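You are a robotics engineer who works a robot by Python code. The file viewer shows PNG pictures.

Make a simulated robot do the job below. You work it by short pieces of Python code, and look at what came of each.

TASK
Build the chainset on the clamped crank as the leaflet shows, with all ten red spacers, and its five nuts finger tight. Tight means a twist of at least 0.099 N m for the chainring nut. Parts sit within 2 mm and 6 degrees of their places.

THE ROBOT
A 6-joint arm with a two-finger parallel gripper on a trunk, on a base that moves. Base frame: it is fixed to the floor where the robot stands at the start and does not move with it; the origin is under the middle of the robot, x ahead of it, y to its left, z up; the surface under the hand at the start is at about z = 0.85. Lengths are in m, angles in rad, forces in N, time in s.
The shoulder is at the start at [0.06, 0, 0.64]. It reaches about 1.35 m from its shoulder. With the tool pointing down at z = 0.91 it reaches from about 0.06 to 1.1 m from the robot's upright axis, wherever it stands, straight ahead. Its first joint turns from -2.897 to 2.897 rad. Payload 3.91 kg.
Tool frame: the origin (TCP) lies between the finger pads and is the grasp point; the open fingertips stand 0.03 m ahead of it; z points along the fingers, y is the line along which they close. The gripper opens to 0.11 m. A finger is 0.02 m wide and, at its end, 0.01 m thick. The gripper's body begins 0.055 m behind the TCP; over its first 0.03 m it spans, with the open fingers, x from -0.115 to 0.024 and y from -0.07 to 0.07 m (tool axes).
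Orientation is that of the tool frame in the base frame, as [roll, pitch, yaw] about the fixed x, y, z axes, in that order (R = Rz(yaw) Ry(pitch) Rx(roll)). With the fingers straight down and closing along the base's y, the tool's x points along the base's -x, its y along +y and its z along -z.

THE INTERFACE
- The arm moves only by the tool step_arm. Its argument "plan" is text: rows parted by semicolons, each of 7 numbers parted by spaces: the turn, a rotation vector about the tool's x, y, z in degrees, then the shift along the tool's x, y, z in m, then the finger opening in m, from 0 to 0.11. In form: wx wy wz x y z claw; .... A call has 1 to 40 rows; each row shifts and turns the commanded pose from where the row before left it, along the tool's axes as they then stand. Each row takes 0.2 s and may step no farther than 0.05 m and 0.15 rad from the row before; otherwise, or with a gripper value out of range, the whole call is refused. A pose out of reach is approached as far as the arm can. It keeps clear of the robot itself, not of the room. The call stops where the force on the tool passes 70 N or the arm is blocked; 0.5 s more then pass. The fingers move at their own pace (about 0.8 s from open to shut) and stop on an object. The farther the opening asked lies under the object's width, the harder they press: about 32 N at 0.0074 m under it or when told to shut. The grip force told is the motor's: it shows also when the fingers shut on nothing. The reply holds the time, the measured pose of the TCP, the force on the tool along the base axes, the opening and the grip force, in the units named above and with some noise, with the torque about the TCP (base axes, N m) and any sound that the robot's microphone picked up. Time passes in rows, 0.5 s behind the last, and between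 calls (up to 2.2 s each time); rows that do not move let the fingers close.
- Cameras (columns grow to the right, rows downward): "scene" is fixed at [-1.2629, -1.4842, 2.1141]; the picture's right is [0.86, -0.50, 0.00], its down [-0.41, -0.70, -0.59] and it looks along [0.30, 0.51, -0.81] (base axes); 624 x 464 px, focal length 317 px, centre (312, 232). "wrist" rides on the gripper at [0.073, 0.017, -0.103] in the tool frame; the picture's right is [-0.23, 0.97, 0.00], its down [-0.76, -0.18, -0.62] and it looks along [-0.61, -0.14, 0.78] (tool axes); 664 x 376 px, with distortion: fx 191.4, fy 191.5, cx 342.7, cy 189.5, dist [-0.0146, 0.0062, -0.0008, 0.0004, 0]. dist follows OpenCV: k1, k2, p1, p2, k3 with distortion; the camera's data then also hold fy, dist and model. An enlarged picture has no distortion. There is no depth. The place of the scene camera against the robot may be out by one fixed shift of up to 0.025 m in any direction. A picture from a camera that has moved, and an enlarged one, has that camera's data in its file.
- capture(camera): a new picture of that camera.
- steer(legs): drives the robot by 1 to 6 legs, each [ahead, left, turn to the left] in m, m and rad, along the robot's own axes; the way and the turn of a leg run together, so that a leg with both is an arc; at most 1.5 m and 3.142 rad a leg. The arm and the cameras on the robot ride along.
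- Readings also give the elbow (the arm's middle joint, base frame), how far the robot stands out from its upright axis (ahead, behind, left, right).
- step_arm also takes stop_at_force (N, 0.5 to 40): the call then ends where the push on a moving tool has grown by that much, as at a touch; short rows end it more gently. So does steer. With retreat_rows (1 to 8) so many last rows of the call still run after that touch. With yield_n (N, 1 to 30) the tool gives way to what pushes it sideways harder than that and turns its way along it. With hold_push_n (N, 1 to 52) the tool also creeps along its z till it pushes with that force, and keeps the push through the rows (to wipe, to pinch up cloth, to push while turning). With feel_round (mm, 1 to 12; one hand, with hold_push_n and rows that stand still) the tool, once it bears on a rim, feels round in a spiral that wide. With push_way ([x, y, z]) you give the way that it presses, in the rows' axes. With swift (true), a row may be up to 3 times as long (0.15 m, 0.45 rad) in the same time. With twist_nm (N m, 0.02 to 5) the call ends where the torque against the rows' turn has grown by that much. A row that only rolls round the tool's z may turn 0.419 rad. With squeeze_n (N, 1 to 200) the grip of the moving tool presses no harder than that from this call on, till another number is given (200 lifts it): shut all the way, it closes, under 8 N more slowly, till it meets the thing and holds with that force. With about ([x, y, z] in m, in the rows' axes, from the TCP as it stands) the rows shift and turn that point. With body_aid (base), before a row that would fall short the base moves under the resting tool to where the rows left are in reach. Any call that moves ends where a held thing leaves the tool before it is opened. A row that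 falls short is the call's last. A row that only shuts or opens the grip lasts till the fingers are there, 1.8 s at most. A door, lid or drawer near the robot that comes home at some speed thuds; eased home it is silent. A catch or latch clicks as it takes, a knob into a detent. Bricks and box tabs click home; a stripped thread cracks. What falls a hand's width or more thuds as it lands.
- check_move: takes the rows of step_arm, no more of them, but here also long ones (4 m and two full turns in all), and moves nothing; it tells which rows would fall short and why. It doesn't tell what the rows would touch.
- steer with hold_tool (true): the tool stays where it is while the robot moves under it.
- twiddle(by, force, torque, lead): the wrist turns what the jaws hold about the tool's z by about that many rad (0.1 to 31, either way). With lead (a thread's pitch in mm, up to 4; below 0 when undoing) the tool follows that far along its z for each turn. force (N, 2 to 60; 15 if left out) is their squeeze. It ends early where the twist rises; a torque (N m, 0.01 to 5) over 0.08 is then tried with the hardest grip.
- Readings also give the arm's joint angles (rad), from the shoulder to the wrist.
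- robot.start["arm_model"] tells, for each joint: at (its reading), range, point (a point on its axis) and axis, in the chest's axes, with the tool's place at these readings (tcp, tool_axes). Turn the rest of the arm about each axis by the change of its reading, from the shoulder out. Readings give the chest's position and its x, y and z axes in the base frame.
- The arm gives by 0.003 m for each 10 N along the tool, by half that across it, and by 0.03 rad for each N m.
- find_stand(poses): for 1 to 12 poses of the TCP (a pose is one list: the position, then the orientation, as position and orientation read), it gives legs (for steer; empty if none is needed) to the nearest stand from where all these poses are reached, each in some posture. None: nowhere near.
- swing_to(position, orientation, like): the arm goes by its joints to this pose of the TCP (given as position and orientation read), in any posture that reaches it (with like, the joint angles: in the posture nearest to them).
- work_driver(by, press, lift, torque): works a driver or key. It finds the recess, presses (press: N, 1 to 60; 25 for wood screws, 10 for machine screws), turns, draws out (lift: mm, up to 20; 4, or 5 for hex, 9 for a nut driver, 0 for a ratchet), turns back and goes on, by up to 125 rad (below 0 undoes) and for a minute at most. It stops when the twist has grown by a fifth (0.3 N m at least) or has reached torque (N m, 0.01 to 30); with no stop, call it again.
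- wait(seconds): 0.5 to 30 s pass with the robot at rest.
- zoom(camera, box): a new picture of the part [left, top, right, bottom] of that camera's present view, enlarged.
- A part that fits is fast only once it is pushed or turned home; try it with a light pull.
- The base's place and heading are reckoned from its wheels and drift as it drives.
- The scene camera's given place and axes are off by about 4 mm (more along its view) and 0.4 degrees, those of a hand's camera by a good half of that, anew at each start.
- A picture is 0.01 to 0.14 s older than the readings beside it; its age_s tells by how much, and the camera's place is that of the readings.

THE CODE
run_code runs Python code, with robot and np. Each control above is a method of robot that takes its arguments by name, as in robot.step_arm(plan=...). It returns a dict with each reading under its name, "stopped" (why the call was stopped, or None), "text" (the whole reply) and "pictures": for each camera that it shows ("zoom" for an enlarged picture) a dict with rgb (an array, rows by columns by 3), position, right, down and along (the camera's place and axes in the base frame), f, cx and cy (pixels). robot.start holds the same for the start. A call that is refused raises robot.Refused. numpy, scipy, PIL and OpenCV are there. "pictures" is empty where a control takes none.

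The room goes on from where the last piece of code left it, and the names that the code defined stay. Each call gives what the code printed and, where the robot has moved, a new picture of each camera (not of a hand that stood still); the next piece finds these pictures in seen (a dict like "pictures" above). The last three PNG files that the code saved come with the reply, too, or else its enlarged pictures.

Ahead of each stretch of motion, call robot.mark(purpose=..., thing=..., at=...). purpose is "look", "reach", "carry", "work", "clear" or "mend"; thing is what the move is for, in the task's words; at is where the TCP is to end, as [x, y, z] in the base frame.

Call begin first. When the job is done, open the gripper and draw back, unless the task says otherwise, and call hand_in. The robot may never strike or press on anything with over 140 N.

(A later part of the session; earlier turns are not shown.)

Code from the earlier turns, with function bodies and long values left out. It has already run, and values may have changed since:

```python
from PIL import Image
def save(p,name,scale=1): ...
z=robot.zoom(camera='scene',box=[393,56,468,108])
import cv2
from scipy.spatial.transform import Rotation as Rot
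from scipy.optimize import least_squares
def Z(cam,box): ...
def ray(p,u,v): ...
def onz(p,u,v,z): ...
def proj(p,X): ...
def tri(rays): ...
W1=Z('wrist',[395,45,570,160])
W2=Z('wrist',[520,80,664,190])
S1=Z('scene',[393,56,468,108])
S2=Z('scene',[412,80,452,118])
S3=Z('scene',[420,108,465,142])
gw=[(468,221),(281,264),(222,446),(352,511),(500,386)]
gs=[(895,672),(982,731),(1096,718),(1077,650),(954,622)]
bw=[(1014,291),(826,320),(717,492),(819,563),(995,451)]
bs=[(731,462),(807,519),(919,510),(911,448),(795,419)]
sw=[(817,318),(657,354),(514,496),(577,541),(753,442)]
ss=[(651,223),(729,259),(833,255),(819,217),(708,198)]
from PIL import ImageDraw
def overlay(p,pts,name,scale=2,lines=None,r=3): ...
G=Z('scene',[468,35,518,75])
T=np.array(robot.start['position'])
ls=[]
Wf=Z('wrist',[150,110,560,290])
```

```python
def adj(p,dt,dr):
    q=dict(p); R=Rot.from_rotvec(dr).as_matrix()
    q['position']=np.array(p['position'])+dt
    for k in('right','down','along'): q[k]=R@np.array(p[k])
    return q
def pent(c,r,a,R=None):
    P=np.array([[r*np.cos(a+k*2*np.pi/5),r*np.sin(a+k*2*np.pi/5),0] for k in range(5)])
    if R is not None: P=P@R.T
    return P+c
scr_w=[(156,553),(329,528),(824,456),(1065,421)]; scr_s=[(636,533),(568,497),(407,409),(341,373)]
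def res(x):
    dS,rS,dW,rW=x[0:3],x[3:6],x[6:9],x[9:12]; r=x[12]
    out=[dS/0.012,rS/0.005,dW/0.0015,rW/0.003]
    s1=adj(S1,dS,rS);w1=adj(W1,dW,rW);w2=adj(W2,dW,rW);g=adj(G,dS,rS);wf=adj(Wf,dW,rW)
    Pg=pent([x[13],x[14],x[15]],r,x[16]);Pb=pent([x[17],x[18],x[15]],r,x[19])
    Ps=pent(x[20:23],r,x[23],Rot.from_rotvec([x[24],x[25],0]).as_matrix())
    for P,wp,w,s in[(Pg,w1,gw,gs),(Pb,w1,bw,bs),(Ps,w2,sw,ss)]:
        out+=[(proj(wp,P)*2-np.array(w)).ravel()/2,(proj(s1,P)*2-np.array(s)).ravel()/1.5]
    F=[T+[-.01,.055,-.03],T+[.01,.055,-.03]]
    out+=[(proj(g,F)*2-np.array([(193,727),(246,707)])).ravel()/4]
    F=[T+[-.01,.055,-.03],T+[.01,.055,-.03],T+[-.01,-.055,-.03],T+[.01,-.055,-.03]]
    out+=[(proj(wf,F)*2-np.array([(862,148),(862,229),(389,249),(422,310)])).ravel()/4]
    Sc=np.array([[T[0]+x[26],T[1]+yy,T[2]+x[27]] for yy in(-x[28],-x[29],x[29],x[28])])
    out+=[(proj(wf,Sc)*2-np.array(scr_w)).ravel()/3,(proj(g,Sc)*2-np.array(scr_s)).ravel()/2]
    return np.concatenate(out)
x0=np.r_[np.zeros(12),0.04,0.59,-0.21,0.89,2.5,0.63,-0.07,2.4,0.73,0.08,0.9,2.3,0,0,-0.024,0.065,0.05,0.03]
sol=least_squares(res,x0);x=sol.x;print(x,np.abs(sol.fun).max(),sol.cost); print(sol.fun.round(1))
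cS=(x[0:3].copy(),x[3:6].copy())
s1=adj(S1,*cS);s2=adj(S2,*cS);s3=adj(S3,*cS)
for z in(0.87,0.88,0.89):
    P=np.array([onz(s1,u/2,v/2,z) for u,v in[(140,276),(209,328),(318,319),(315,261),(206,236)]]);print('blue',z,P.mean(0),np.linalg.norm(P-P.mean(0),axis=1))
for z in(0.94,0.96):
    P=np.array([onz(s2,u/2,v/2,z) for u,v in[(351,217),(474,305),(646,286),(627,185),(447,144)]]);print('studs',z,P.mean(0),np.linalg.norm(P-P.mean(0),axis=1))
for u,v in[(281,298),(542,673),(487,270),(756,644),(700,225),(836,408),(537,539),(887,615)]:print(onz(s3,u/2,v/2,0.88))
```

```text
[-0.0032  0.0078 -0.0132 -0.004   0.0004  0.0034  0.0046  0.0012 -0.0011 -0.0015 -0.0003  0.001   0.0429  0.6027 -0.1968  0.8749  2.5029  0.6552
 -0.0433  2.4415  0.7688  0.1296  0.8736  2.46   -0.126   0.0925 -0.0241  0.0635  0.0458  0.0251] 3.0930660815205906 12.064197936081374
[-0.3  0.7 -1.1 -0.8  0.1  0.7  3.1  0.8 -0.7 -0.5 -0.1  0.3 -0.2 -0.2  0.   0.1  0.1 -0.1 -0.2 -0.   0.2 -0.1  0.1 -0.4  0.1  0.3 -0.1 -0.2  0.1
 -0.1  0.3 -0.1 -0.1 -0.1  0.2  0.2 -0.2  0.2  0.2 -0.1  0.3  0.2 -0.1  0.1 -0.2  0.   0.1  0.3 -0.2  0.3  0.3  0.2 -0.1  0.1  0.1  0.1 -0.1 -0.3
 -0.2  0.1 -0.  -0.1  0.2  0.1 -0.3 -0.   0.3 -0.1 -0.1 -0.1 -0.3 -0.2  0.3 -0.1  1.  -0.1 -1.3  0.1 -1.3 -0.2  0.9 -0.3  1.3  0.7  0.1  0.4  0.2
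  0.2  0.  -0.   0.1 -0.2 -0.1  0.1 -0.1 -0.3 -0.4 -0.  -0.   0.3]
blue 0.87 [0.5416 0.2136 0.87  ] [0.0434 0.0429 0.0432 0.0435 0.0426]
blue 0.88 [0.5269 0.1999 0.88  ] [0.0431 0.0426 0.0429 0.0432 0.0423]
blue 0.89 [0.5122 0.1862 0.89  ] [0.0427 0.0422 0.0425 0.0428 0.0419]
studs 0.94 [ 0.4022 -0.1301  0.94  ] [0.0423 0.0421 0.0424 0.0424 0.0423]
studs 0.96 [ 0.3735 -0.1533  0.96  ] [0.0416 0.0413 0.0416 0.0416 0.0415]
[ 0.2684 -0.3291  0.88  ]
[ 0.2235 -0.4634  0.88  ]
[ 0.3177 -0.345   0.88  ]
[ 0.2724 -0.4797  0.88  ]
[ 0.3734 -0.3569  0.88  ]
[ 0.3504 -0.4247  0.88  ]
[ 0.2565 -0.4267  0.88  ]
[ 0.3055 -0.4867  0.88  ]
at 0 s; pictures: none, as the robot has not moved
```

```python
S0=robot.capture(camera='scene')['pictures']['scene']; s0=adj(S0,*cS)
def rect(p,z,x0,x1,y0,y1,res=0.001):
    # top view: up = +x, left = +y
    xs=np.arange(x1,x0,-res);ys=np.arange(y1,y0,-res)
    X,Y=np.meshgrid(xs,ys,indexing='ij');P=np.stack([X,Y,np.full_like(X,z)],-1)
    uv=proj(p,P).astype('float32')
    return cv2.remap(np.asarray(p['rgb']).astype('uint8'),uv[...,0]-.5,uv[...,1]-.5,cv2.INTER_CUBIC)
def gridimg(im,x0,x1,y0,y1,res,step,name):
    im=Image.fromarray(im);d=ImageDraw.Draw(im)
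    for xx in np.arange(np.ceil(x0/step)*step,x1,step):
        v=(x1-xx)/res;d.line([0,v,im.width,v],fill=(255,0,255));d.text((2,v+1),'%.3f'%xx,fill=(0,0,0))
    for yy in np.arange(np.ceil(y0/step)*step,y1,step):
        u=(y1-yy)/res;d.line([u,0,u,im.height],fill=(255,0,255));d.text((u+2,2),'%.3f'%yy,fill=(0,0,0))
    im.save(name)
SA=adj(Z('scene',[380,45,540,160]),*cS)
gridimg(rect(SA,0.85,0.1,1.05,-0.8,0.5),0.1,1.05,-0.8,0.5,0.001,0.1,'a.png')
B=Z('scene',[250,100,420,200]);save(B,'b.png',2)
```

```text
at 0 s; pictures: a.png, b.png
```

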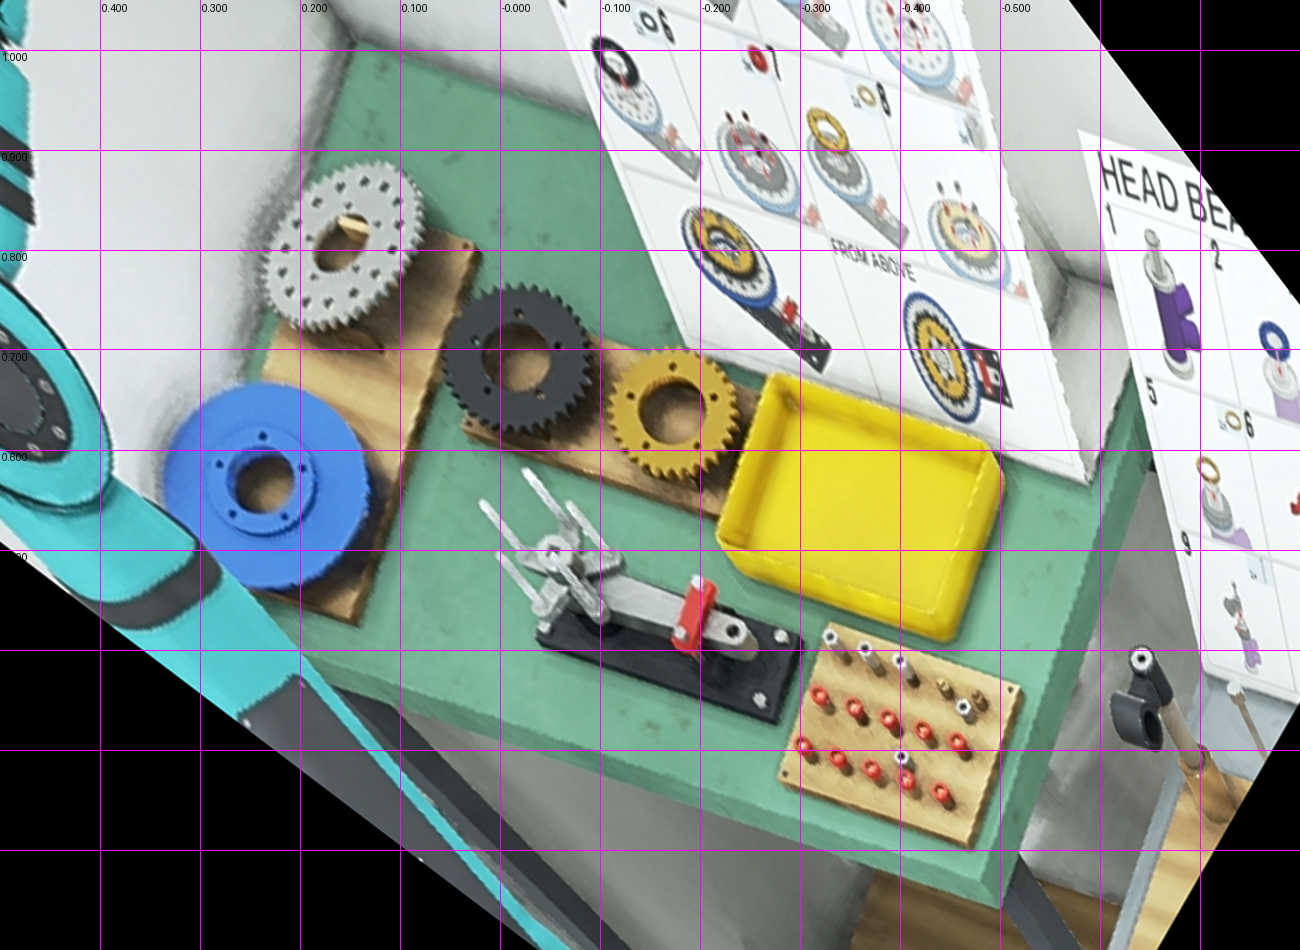

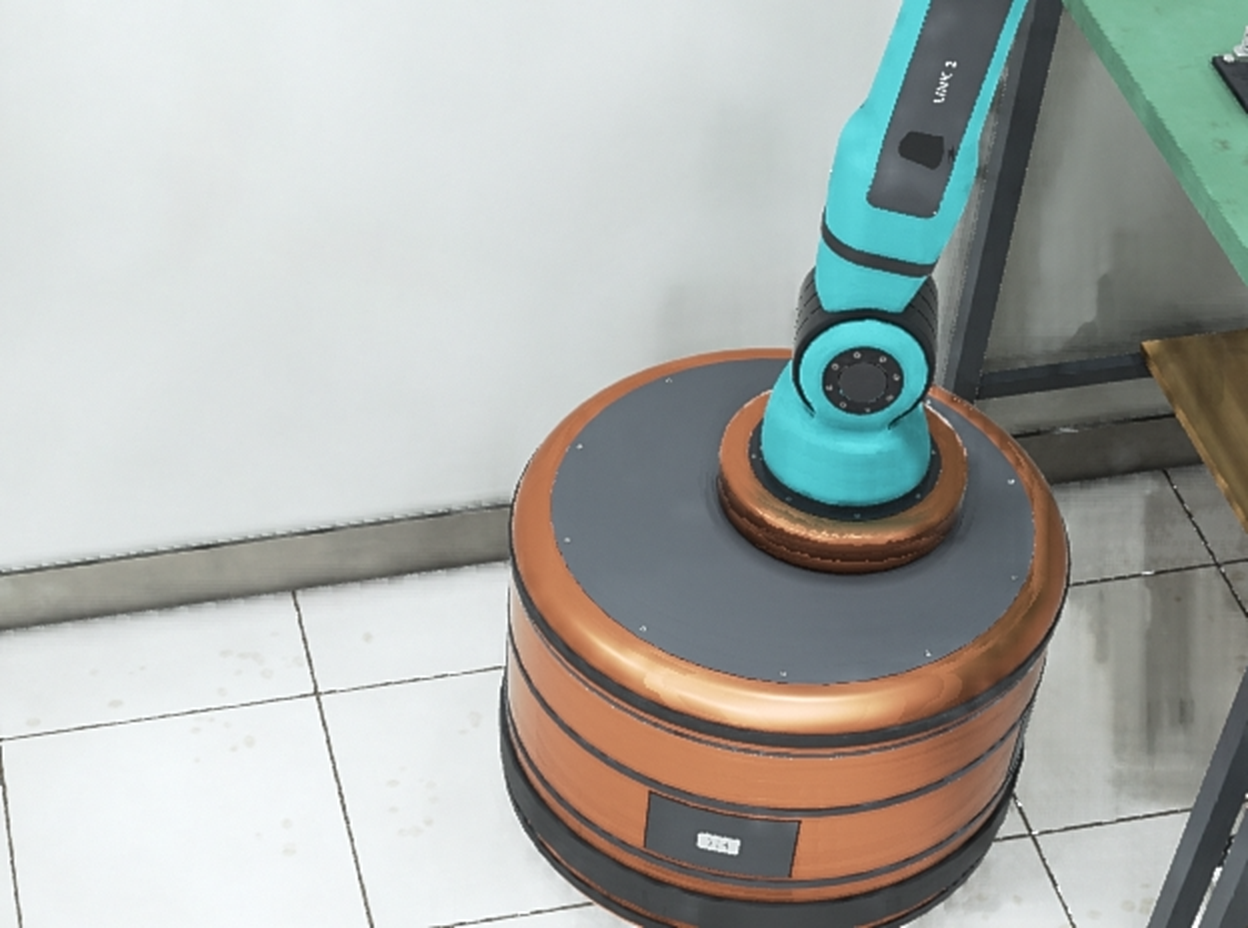

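```python
b=adj(B,*cS)
Wp=np.array([onz(b,u/2,v/2,0) for u,v in[(0,630),(510,561),(1060,485),(1248,462)]]);print(Wp)
d=Wp[-1]-Wp[0];d/=np.linalg.norm(d);print(np.degrees(np.arctan2(d[1],d[0])))
n=np.array([-d[1],d[0],0]);print(n,Wp@n)
for nm,c,r in[('blue',(0.53,0.202,0),.103),('silver',(0.769,0.13,0),.096),('benchcorner',(1.005,0.145,0),0)]:print(nm,np.array(c)@n+r)
print(robot.start['arm_model'])
help(robot.step_arm); print([a for a in dir(robot) if not a.startswith('_')])
```

```text
[[-0.6684  0.7118  0.    ]
 [-0.0364  0.4958  0.    ]
 [ 0.6847  0.2527  0.    ]
 [ 0.9368  0.1616  0.    ]]
-18.922110496430815
[0.3243 0.946  0.    ] [0.4566 0.4572 0.461  0.4566]
blue 0.4659536975848798
silver 0.4683480717718137
benchcorner 0.463068143576546
{'at': [0.66288, 0.04136, 0.0, 1.33884, 0.0007, 1.75982, -0.66305], 'range': [[-2.86234, 2.86234], [-1.46608, 2.05949], [0.0, 0.0], [0.03491, 2.56563], [-2.86234, 2.86234], [-2.00713, 2.00713], [-3.00197, 3.00197]], 'point': [[-0.0013, 0.0007, -0.1493], [-0.0017, 0.0009, 0.0007], [0.0036, -0.0034, 0.1784], [0.0524, -0.0418, 0.5913], [0.1808, -0.1421, 0.6703], [0.4686, -0.3669, 0.7419], [0.4689, -0.367, 0.6719]], 'axis': [[0.0027, -0.0014, -1.0], [0.6154, 0.7882, 0.0006], [0.0, 0.0, 0.0], [0.6154, 0.7882, 0.0006], [0.7735, -0.604, 0.1923], [0.6153, 0.7883, 0.0012], [0.0043, -0.0019, -1.0]], 'slides': [False, False, False, False, False, False, False], 'tcp': [0.4695, -0.3673, 0.5369], 'tool_axes': [[-1.0, -0.0003, -0.0043], [-0.0003, 1.0, -0.0019], [0.0043, -0.0019, -1.0]]}
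Help on function call in module __main__:

call(**given)

['Refused', 'start']
at 0 s; pictures: none, as the robot has not moved
```

```python
R0=np.diag([-1.,1,-1])
def Rz(a): return Rot.from_euler('z',a,degrees=True).as_matrix()
def RT(psi): return Rz(psi)@R0
eB=np.array([n[1],-n[0],0]); nB=n.copy(); UP=np.array([0,0,1.]); PSI=-18.92
def poseof(r): return np.array(r['position']),Rot.from_euler('xyz',r['orientation']).as_matrix()
def state(N=6):
    rs=[robot.capture(camera='wrist') for _ in range(N)]
    return rs
r=robot.capture(camera='wrist');print({k:v for k,v in r.items() if k!='pictures'})
for i in range(4):
    p=robot.capture(camera='wrist')['pictures']['wrist'];print(p['position'],p['along'],p['right'],p['age_s'])
```

```text
{'stopped': None, 'text': 'taken', 'taken': ''}
[ 0.4616 -0.3546  1.2738] [ 0.6067 -0.1398 -0.7825] [0.2261 0.9741 0.0013] 0.021
[ 0.4616 -0.3546  1.2738] [ 0.6067 -0.1398 -0.7825] [0.2261 0.9741 0.0013] 0.021
[ 0.4616 -0.3546  1.2738] [ 0.6067 -0.1398 -0.7825] [0.2261 0.9741 0.0013] 0.021
[ 0.4616 -0.3546  1.2738] [ 0.6067 -0.1398 -0.7825] [0.2261 0.9741 0.0013] 0.021
at 0 s; pictures: none, as the robot has not moved
```

```python
from scipy.spatial.transform import Slerp
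last=dict(robot.start); LOG=[]
P_,R_=poseof(last); CMD=[P_.copy(),R_.copy(),0.11]
def rows_from(poses,start):
    p,R=start[0].copy(),start[1].copy();rows=[]
    for q,Q,g in poses:
        w=Rot.from_matrix(R.T@Q).as_rotvec(degrees=True);t=R.T@(q-p)
        rows.append('%.4f %.4f %.4f %.6f %.6f %.6f %.5f'%(*w,*t,g));p,R=q,Q
    return '; '.join(rows)
def path(vias,start,v=0.04,w=0.12,blend=0.04,minrows=2):
    # vias: list of (pos,R,gap); corners rounded, eased speed
    K=[start]+[list(a) for a in vias]
    P=np.array([k[0] for k in K]);n_=len(K)
    ts=np.linspace(0,n_-1,200*(n_-1)+1)
    sl=Slerp(np.arange(n_),Rot.from_matrix([k[1] for k in K]))
    pos=np.stack([np.interp(ts,np.arange(n_),P[:,j]) for j in range(3)],1)
    for i in range(1,n_-1):
        la,lb=np.linalg.norm(P[i]-P[i-1]),np.linalg.norm(P[i+1]-P[i])
        bl=blend[i-1] if isinstance(blend,(list,tuple)) else blend
        if min(la,lb)<1e-5: continue
        fa,fb=min(.5,bl/la),min(.5,bl/lb)
        A=P[i]+(P[i-1]-P[i])*fa;C=P[i]+(P[i+1]-P[i])*fb
        m=(ts>=i-fa)&(ts<=i+fb);s=((ts[m]-(i-fa))/(fa+fb))[:,None]
        pos[m]=(1-s)**2*A+2*s*(1-s)*P[i]+s**2*C
    Rs=sl(ts);gs_=np.interp(ts,np.arange(n_),[k[2] for k in K])
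    dl=np.linalg.norm(np.diff(pos,axis=0),axis=1)/v;da=(Rs[:-1].inv()*Rs[1:]).magnitude()/w
    c=np.r_[0,np.cumsum(np.maximum(np.maximum(dl,da),1e-9))];L=c[-1]
    ramp=3;N=max(minrows,int(np.ceil(L))) 
    while True:
        sp=np.array([min(1,(i+.7)/ramp,(N-i-.4)/ramp) for i in range(N)])
        if sp.sum()>=L: break
        N+=1
    s=np.cumsum(sp)/sp.sum()*L;tt=np.clip(np.interp(s,c,ts),0,n_-1)
    return [(np.array([np.interp(t,ts,pos[:,j]) for j in range(3)]),sl(t).as_matrix(),float(np.interp(t,ts,gs_))) for t in tt]
def report(r):
    global last
    last=r;p,R=poseof(r);LOG.append({k:v for k,v in r.items() if k!='pictures'})
    e=Rot.from_matrix(R@R0.T).as_euler('xyz',degrees=True)
    print('t',r['time'],'p',p,'rpy',e.round(2),'F',r['ft_force'],'T',r['wrist_torque'],'gap',r['finger_gap'],'grip',r['grip_force'],'stop',r['stopped'])
    known=('time','position','orientation','ft_force','wrist_torque','finger_gap','grip_force','joint angles','elbow','robot x','stands out','chest')
    for l in r['text'].split('\n'):
        if not l.startswith(known): print('   >',l)
def run(poses,**kw):
    global CMD
    r=robot.step_arm(plan=rows_from(poses,CMD),**kw);report(r)
    if r['stopped']:
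        p,R=poseof(r);CMD=[p,R,poses[-1][2]]
    else: CMD=[poses[-1][0].copy(),poses[-1][1].copy(),poses[-1][2]]
    p,R=poseof(r);print('   meas-cmd mm',((p-CMD[0])*1000).round(2),'deg',Rot.from_matrix(R@CMD[1].T).as_rotvec(degrees=True).round(2))
    return r
def go(vias,v=0.04,w=0.12,blend=0.04,hold=0,**kw):
    ps=path(vias,CMD,v,w,blend);ps+= [ps[-1]]*hold
    return run(ps,**kw)
def chk(vias):
    print(robot.check_move(plan=rows_from(path(vias,CMD),CMD))['text'])
V1=(np.array([0.455,-0.21,1.07]),RT(PSI),0.10)
chk([V1,(np.array([0.508,0.14,0.93]),RT(PSI),0.095)])
robot.mark(purpose='reach',thing='blue chain guard',at=[0.508,0.14,0.90])
r=go([V1])
```

```text
every row is in reach
t 3.0 p [ 0.4534 -0.2084  1.0717] rpy [  0.26   0.11 -18.94] F [-0.5, 0.3, -0.1] T [-0.05, 0.0, 0.01] gap 0.1008 grip 0.1 stop None
   > joints allow a turn about the tool's z of: [3.142, -2.793]
   meas-cmd mm [-1.6  1.6  1.7] deg [ 0.29  0.02 -0.02]
at 3 s; pictures: scene, wrist
```

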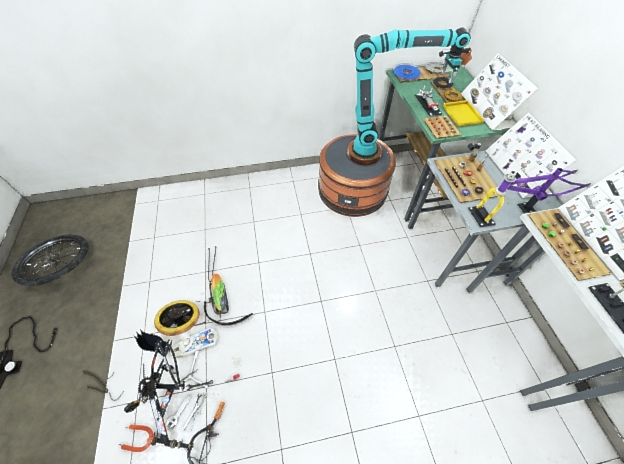

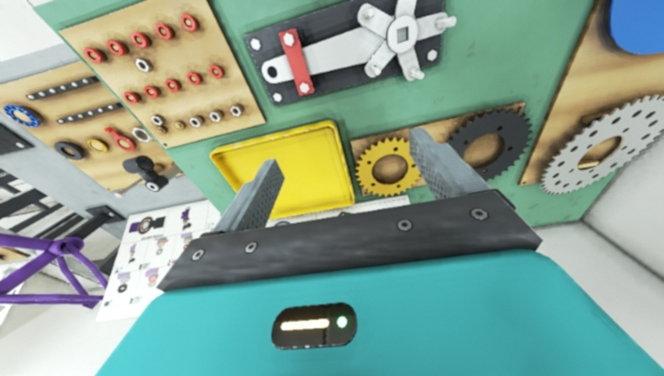

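```python
print(r['text'])
VIEW={}
def keep(name,box,cam='wrist'):
    p=Z(cam,box);p['tool']=poseof(last);p['cam']=cam;VIEW[name]=p;return p
save(keep('A_crank',[335,0,475,90]),'a.png',2)
save(keep('A_board',[60,0,270,150]),'b.png',2)
save(keep('A_silver',[530,85,664,205]),'c.png',2)
keep('A_gold',[345,125,440,205]);keep('A_black',[435,100,545,190]);keep('A_plate',[235,0,455,110]);keep('A_fing',[200,110,520,240]);keep('A_scr',[150,110,560,290])
keep('As_hand',[430,40,480,95],'scene');
```

```text
time: 3.0
position: [0.4534, -0.2084, 1.0717]
orientation: [3.137, -0.002, 2.811]
ft_force: [-0.5, 0.3, -0.1]
wrist_torque: [-0.05, 0.0, 0.01]
finger_gap: 0.1008
grip_force: 0.1
joint angles: [0.49, -0.253, 0.0, 1.812, 0.005, 1.583, -0.161]
elbow: [-0.0293, 0.0475, 1.2232]
joints allow a turn about the tool's z of: [3.142, -2.793]
robot x, y, heading: [0.0002, -0.0013, 0.0]
stands out: [0.579, 0.305, 0.305, 0.305]
chest position: [0.0614, -0.0001, 0.6397]
chest axes: [[1.0, 0.0, -0.0016], [0.0, 1.0, 0.0004], [0.0016, -0.0004, 1.0]]
at 3 s; pictures: a.png, b.png, c.png
```

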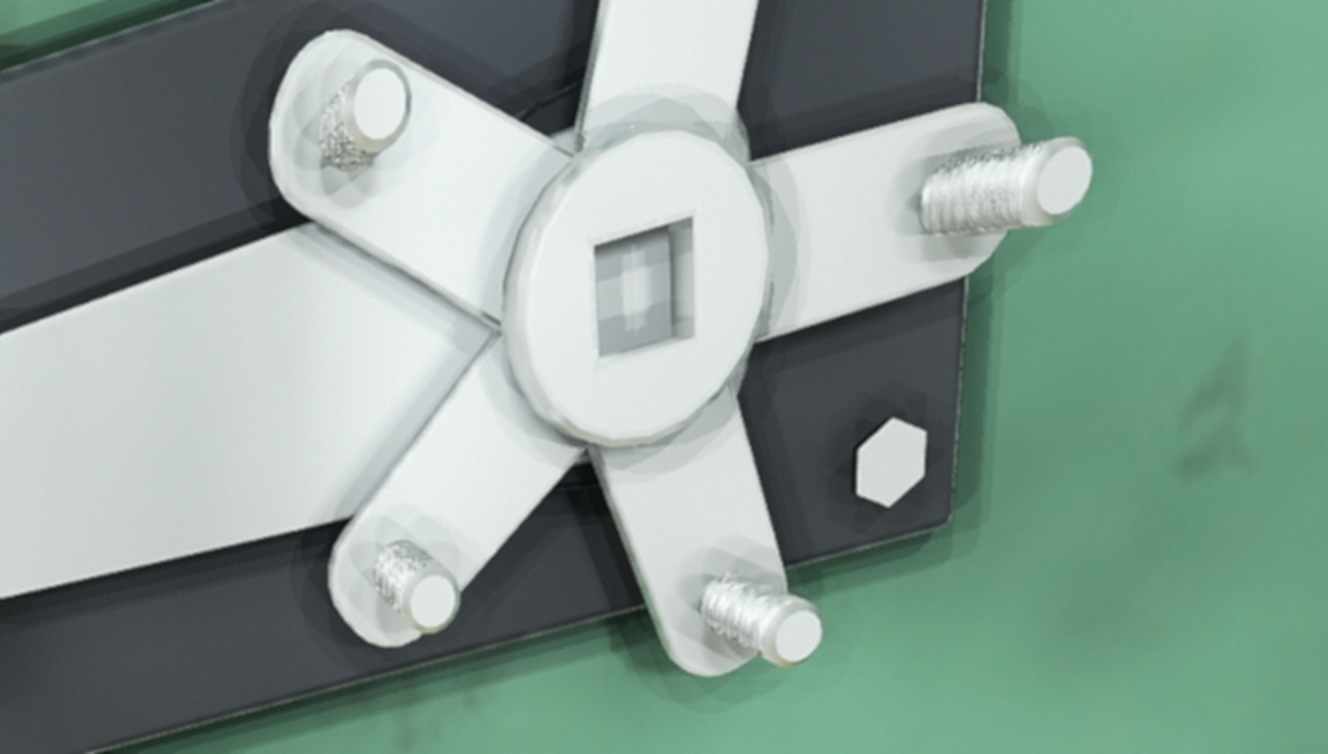

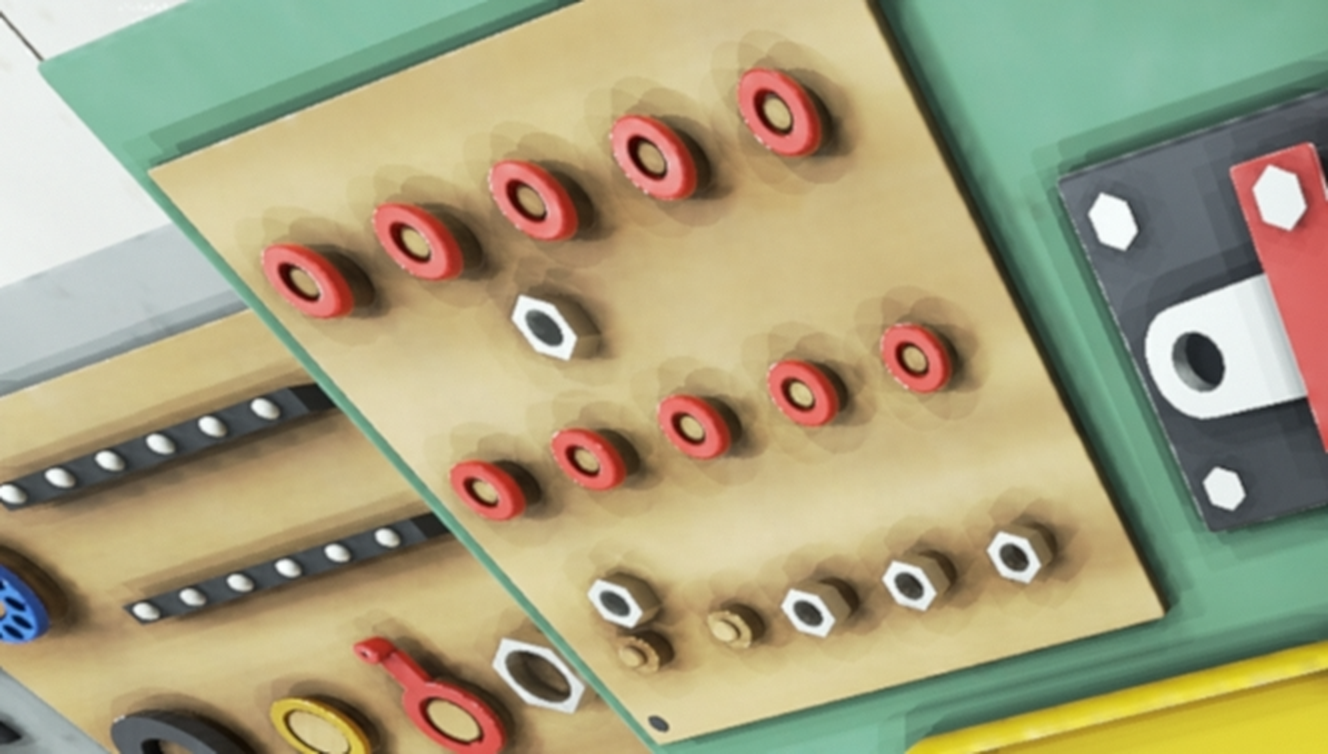

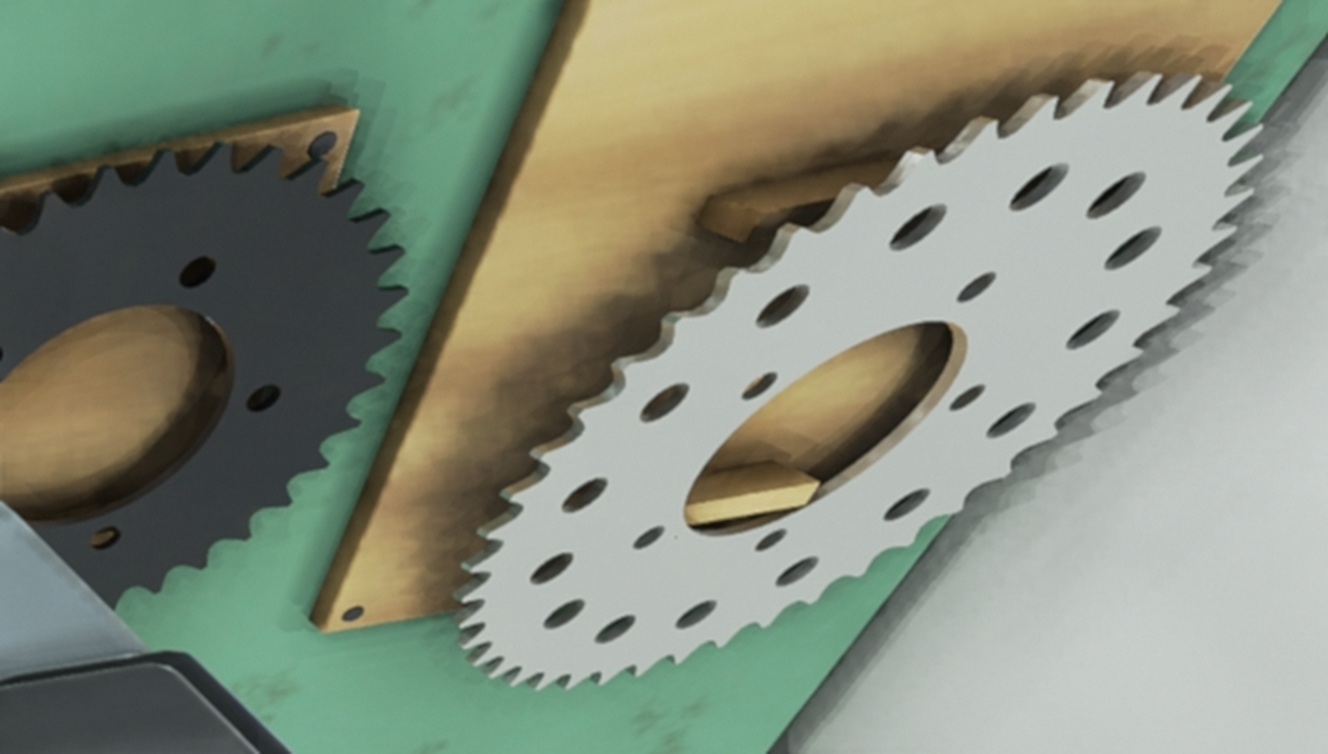

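```python
r=go([(np.array([0.475,0.02,1.0]),RT(PSI),0.095)])
save(keep('B_crank',[100,0,290,130]),'a.png',2)
save(keep('B_blue',[400,0,664,170]),'b.png',2)
```

```text
t 5.3 p [0.4731 0.0227 1.0024] rpy [ -0.03  -0.11 -18.94] F [0.3, -0.4, 0.4] T [0.01, 0.01, 0.0] gap 0.0948 grip 0.0 stop None
   > joints allow a turn about the tool's z of: [2.618, -3.316]
   meas-cmd mm [-1.9  2.7  2.4] deg [-0.07 -0.1  -0.02]
at 5 s; pictures: scene, wrist, a.png, b.png
```

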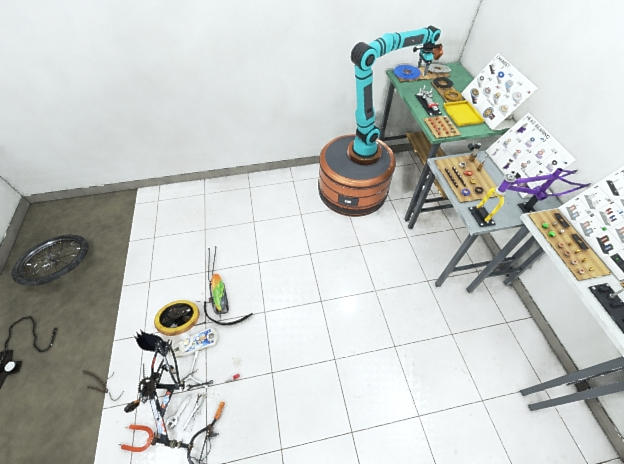

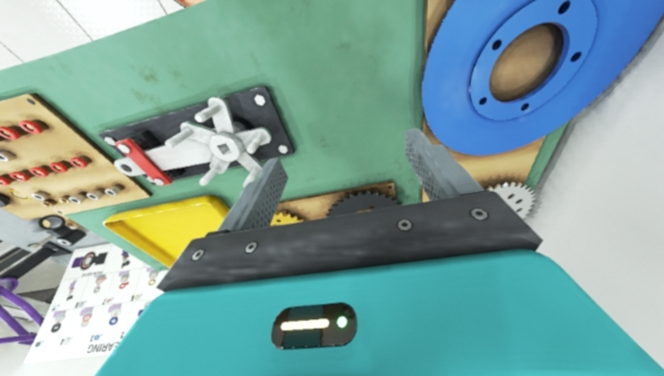

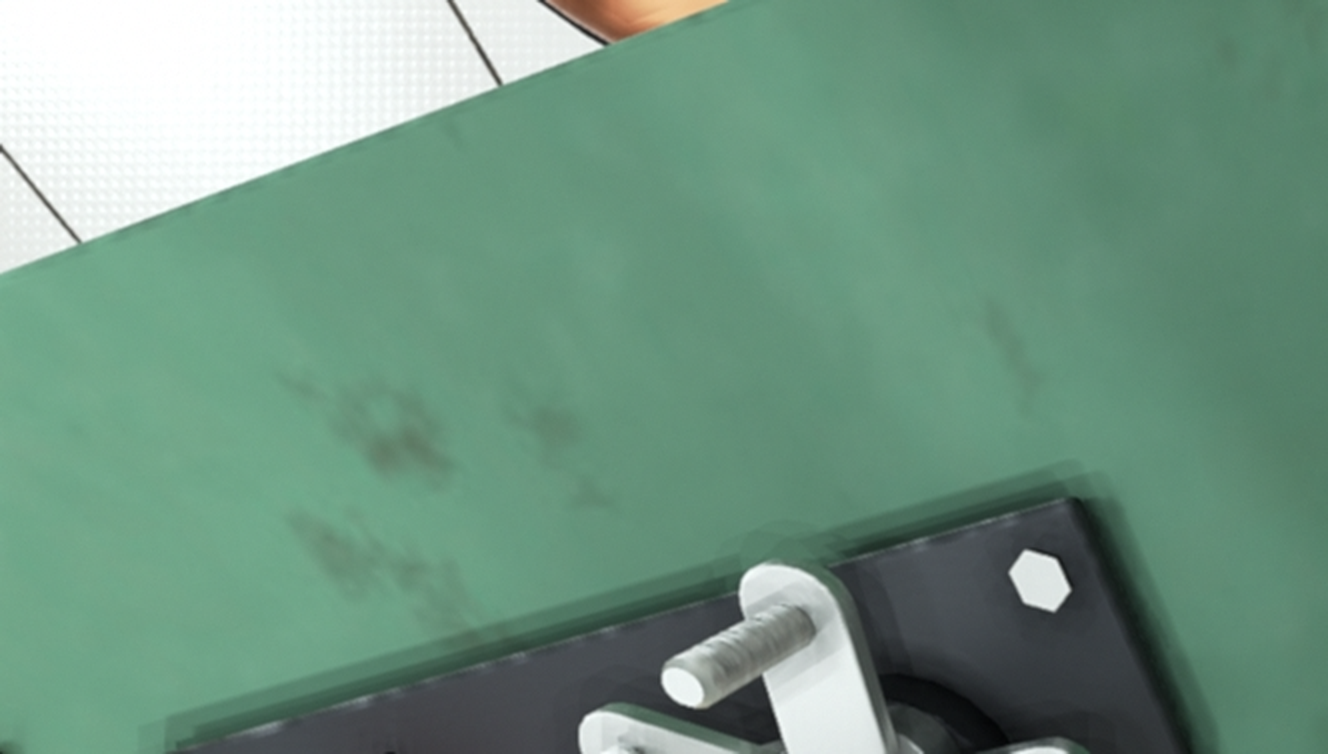

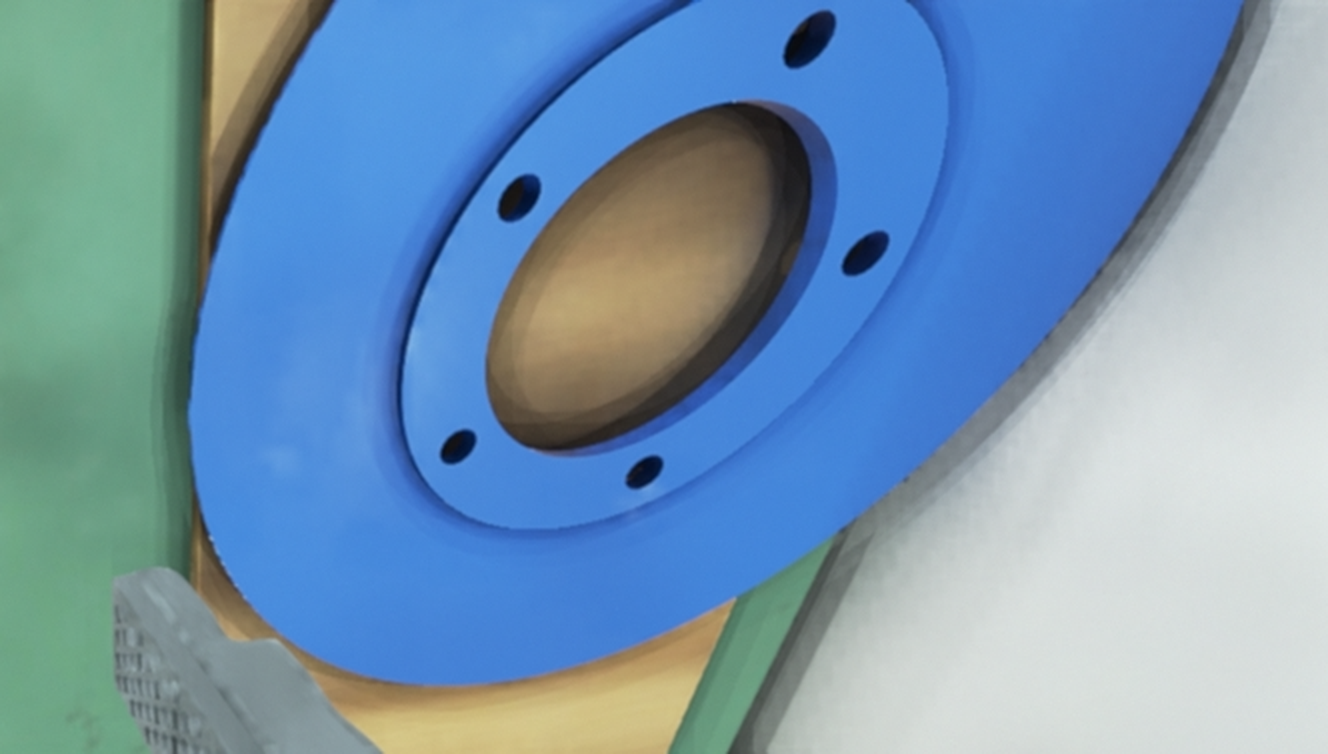

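```python
save(keep('B_crank',[160,92,305,192]),'a.png',2)
save(keep('B_board',[0,85,190,225]),'b.png',2)
save(VIEW['A_plate'],'c.png',2)
keep('B_fing',[200,110,520,240]);
```

```text
at 5 s; pictures: a.png, b.png, c.png
```

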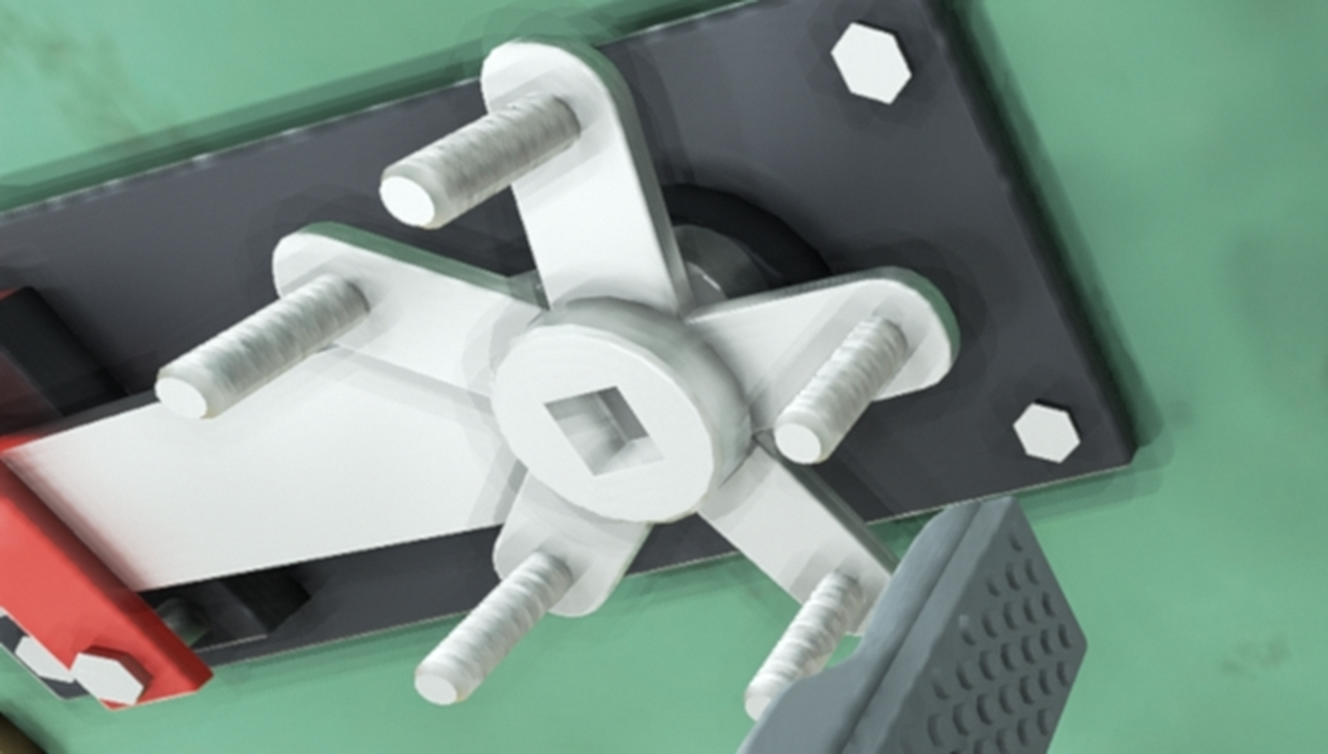

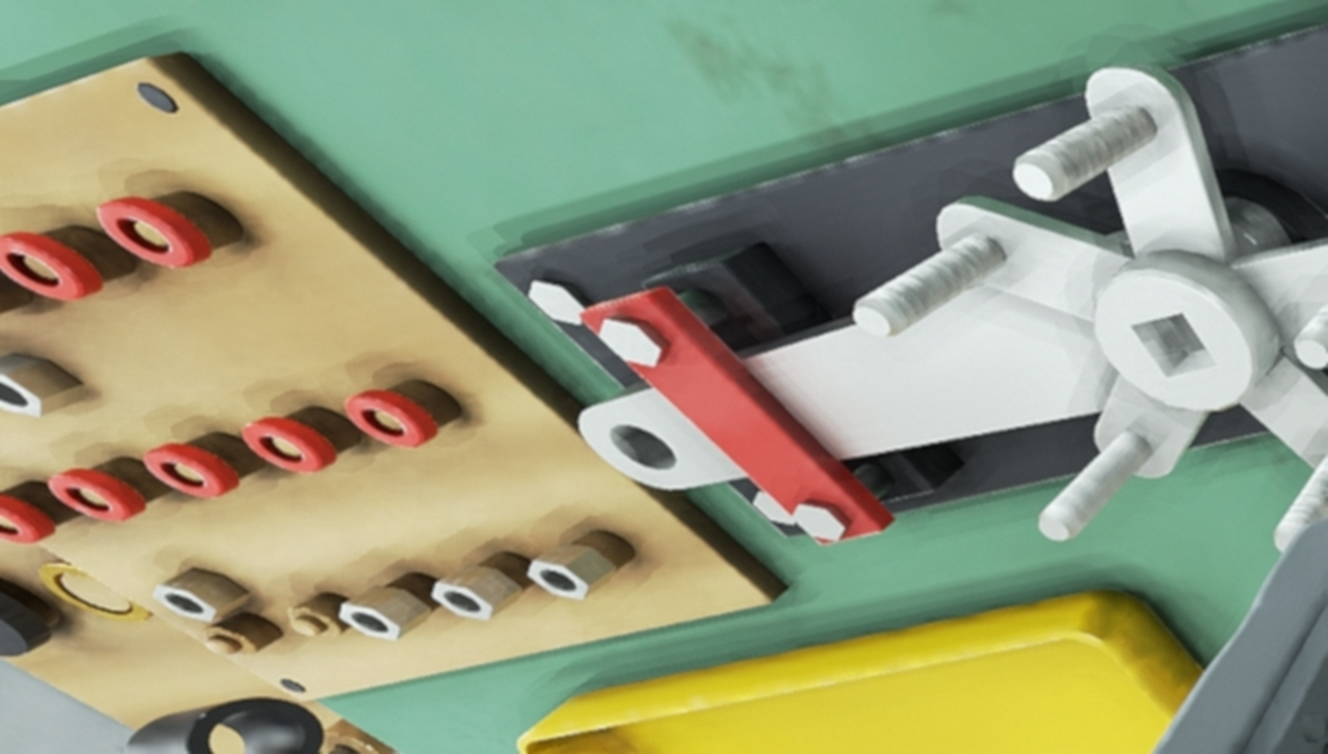

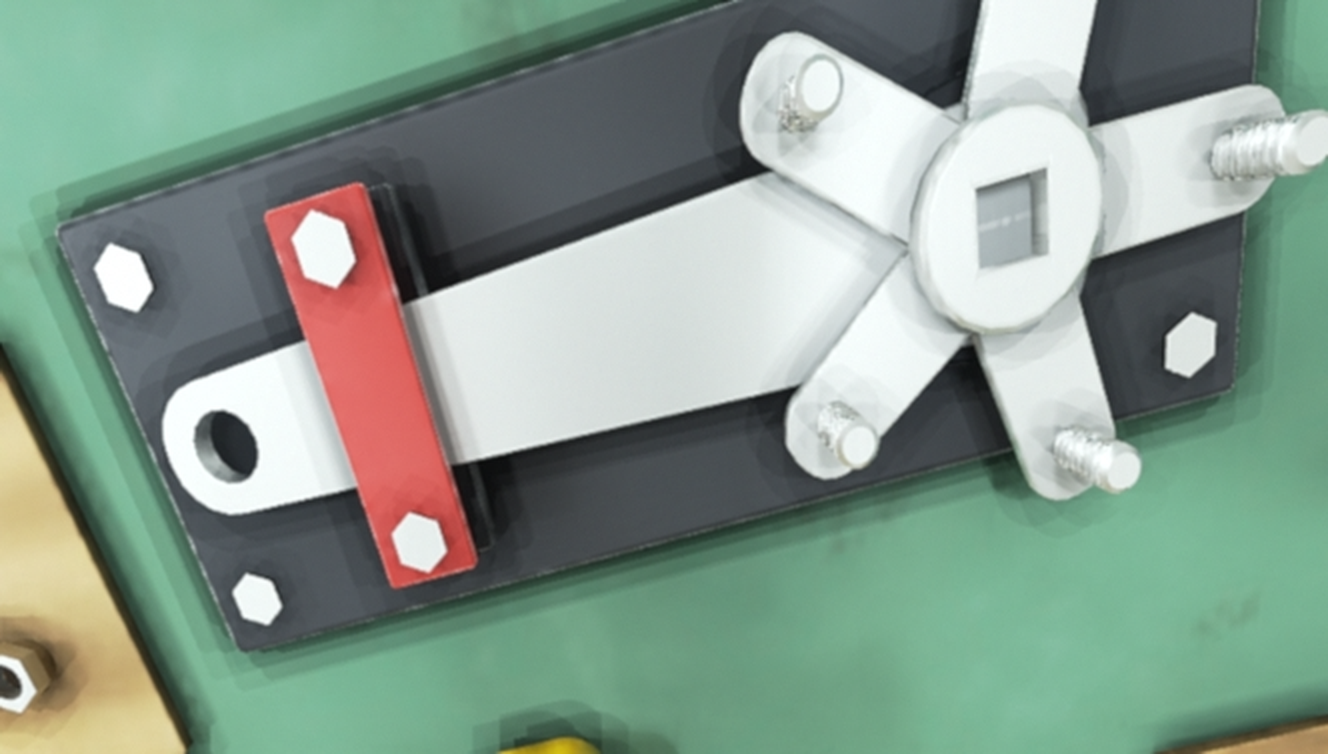

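```python
W1['tool']=W2['tool']=Wf['tool']=poseof(robot.start)
for nm,p in[('0',W1),('A',VIEW['A_crank']),('B',VIEW['B_crank'])]:
    t,R=p['tool'];print(nm,R.T@(p['position']-t),R.T@p['along'],R.T@p['right'])
save(VIEW['A_gold'],'a.png',2);save(VIEW['A_black'],'b.png',2);save(VIEW['B_fing'],'c.png',2)
```

```text
0 [ 0.0754  0.0157 -0.1022] [-0.6076 -0.139   0.782 ] [-0.2255  0.9742 -0.0021]
A [ 0.0736  0.0158 -0.1024] [-0.6066 -0.14    0.7827] [-0.2273  0.9737 -0.002 ]
B [ 0.0743  0.0152 -0.1023] [-0.6086 -0.1416  0.7808] [-0.2259  0.9741  0.0006]
at 5 s; pictures: a.png, b.png, c.png
```

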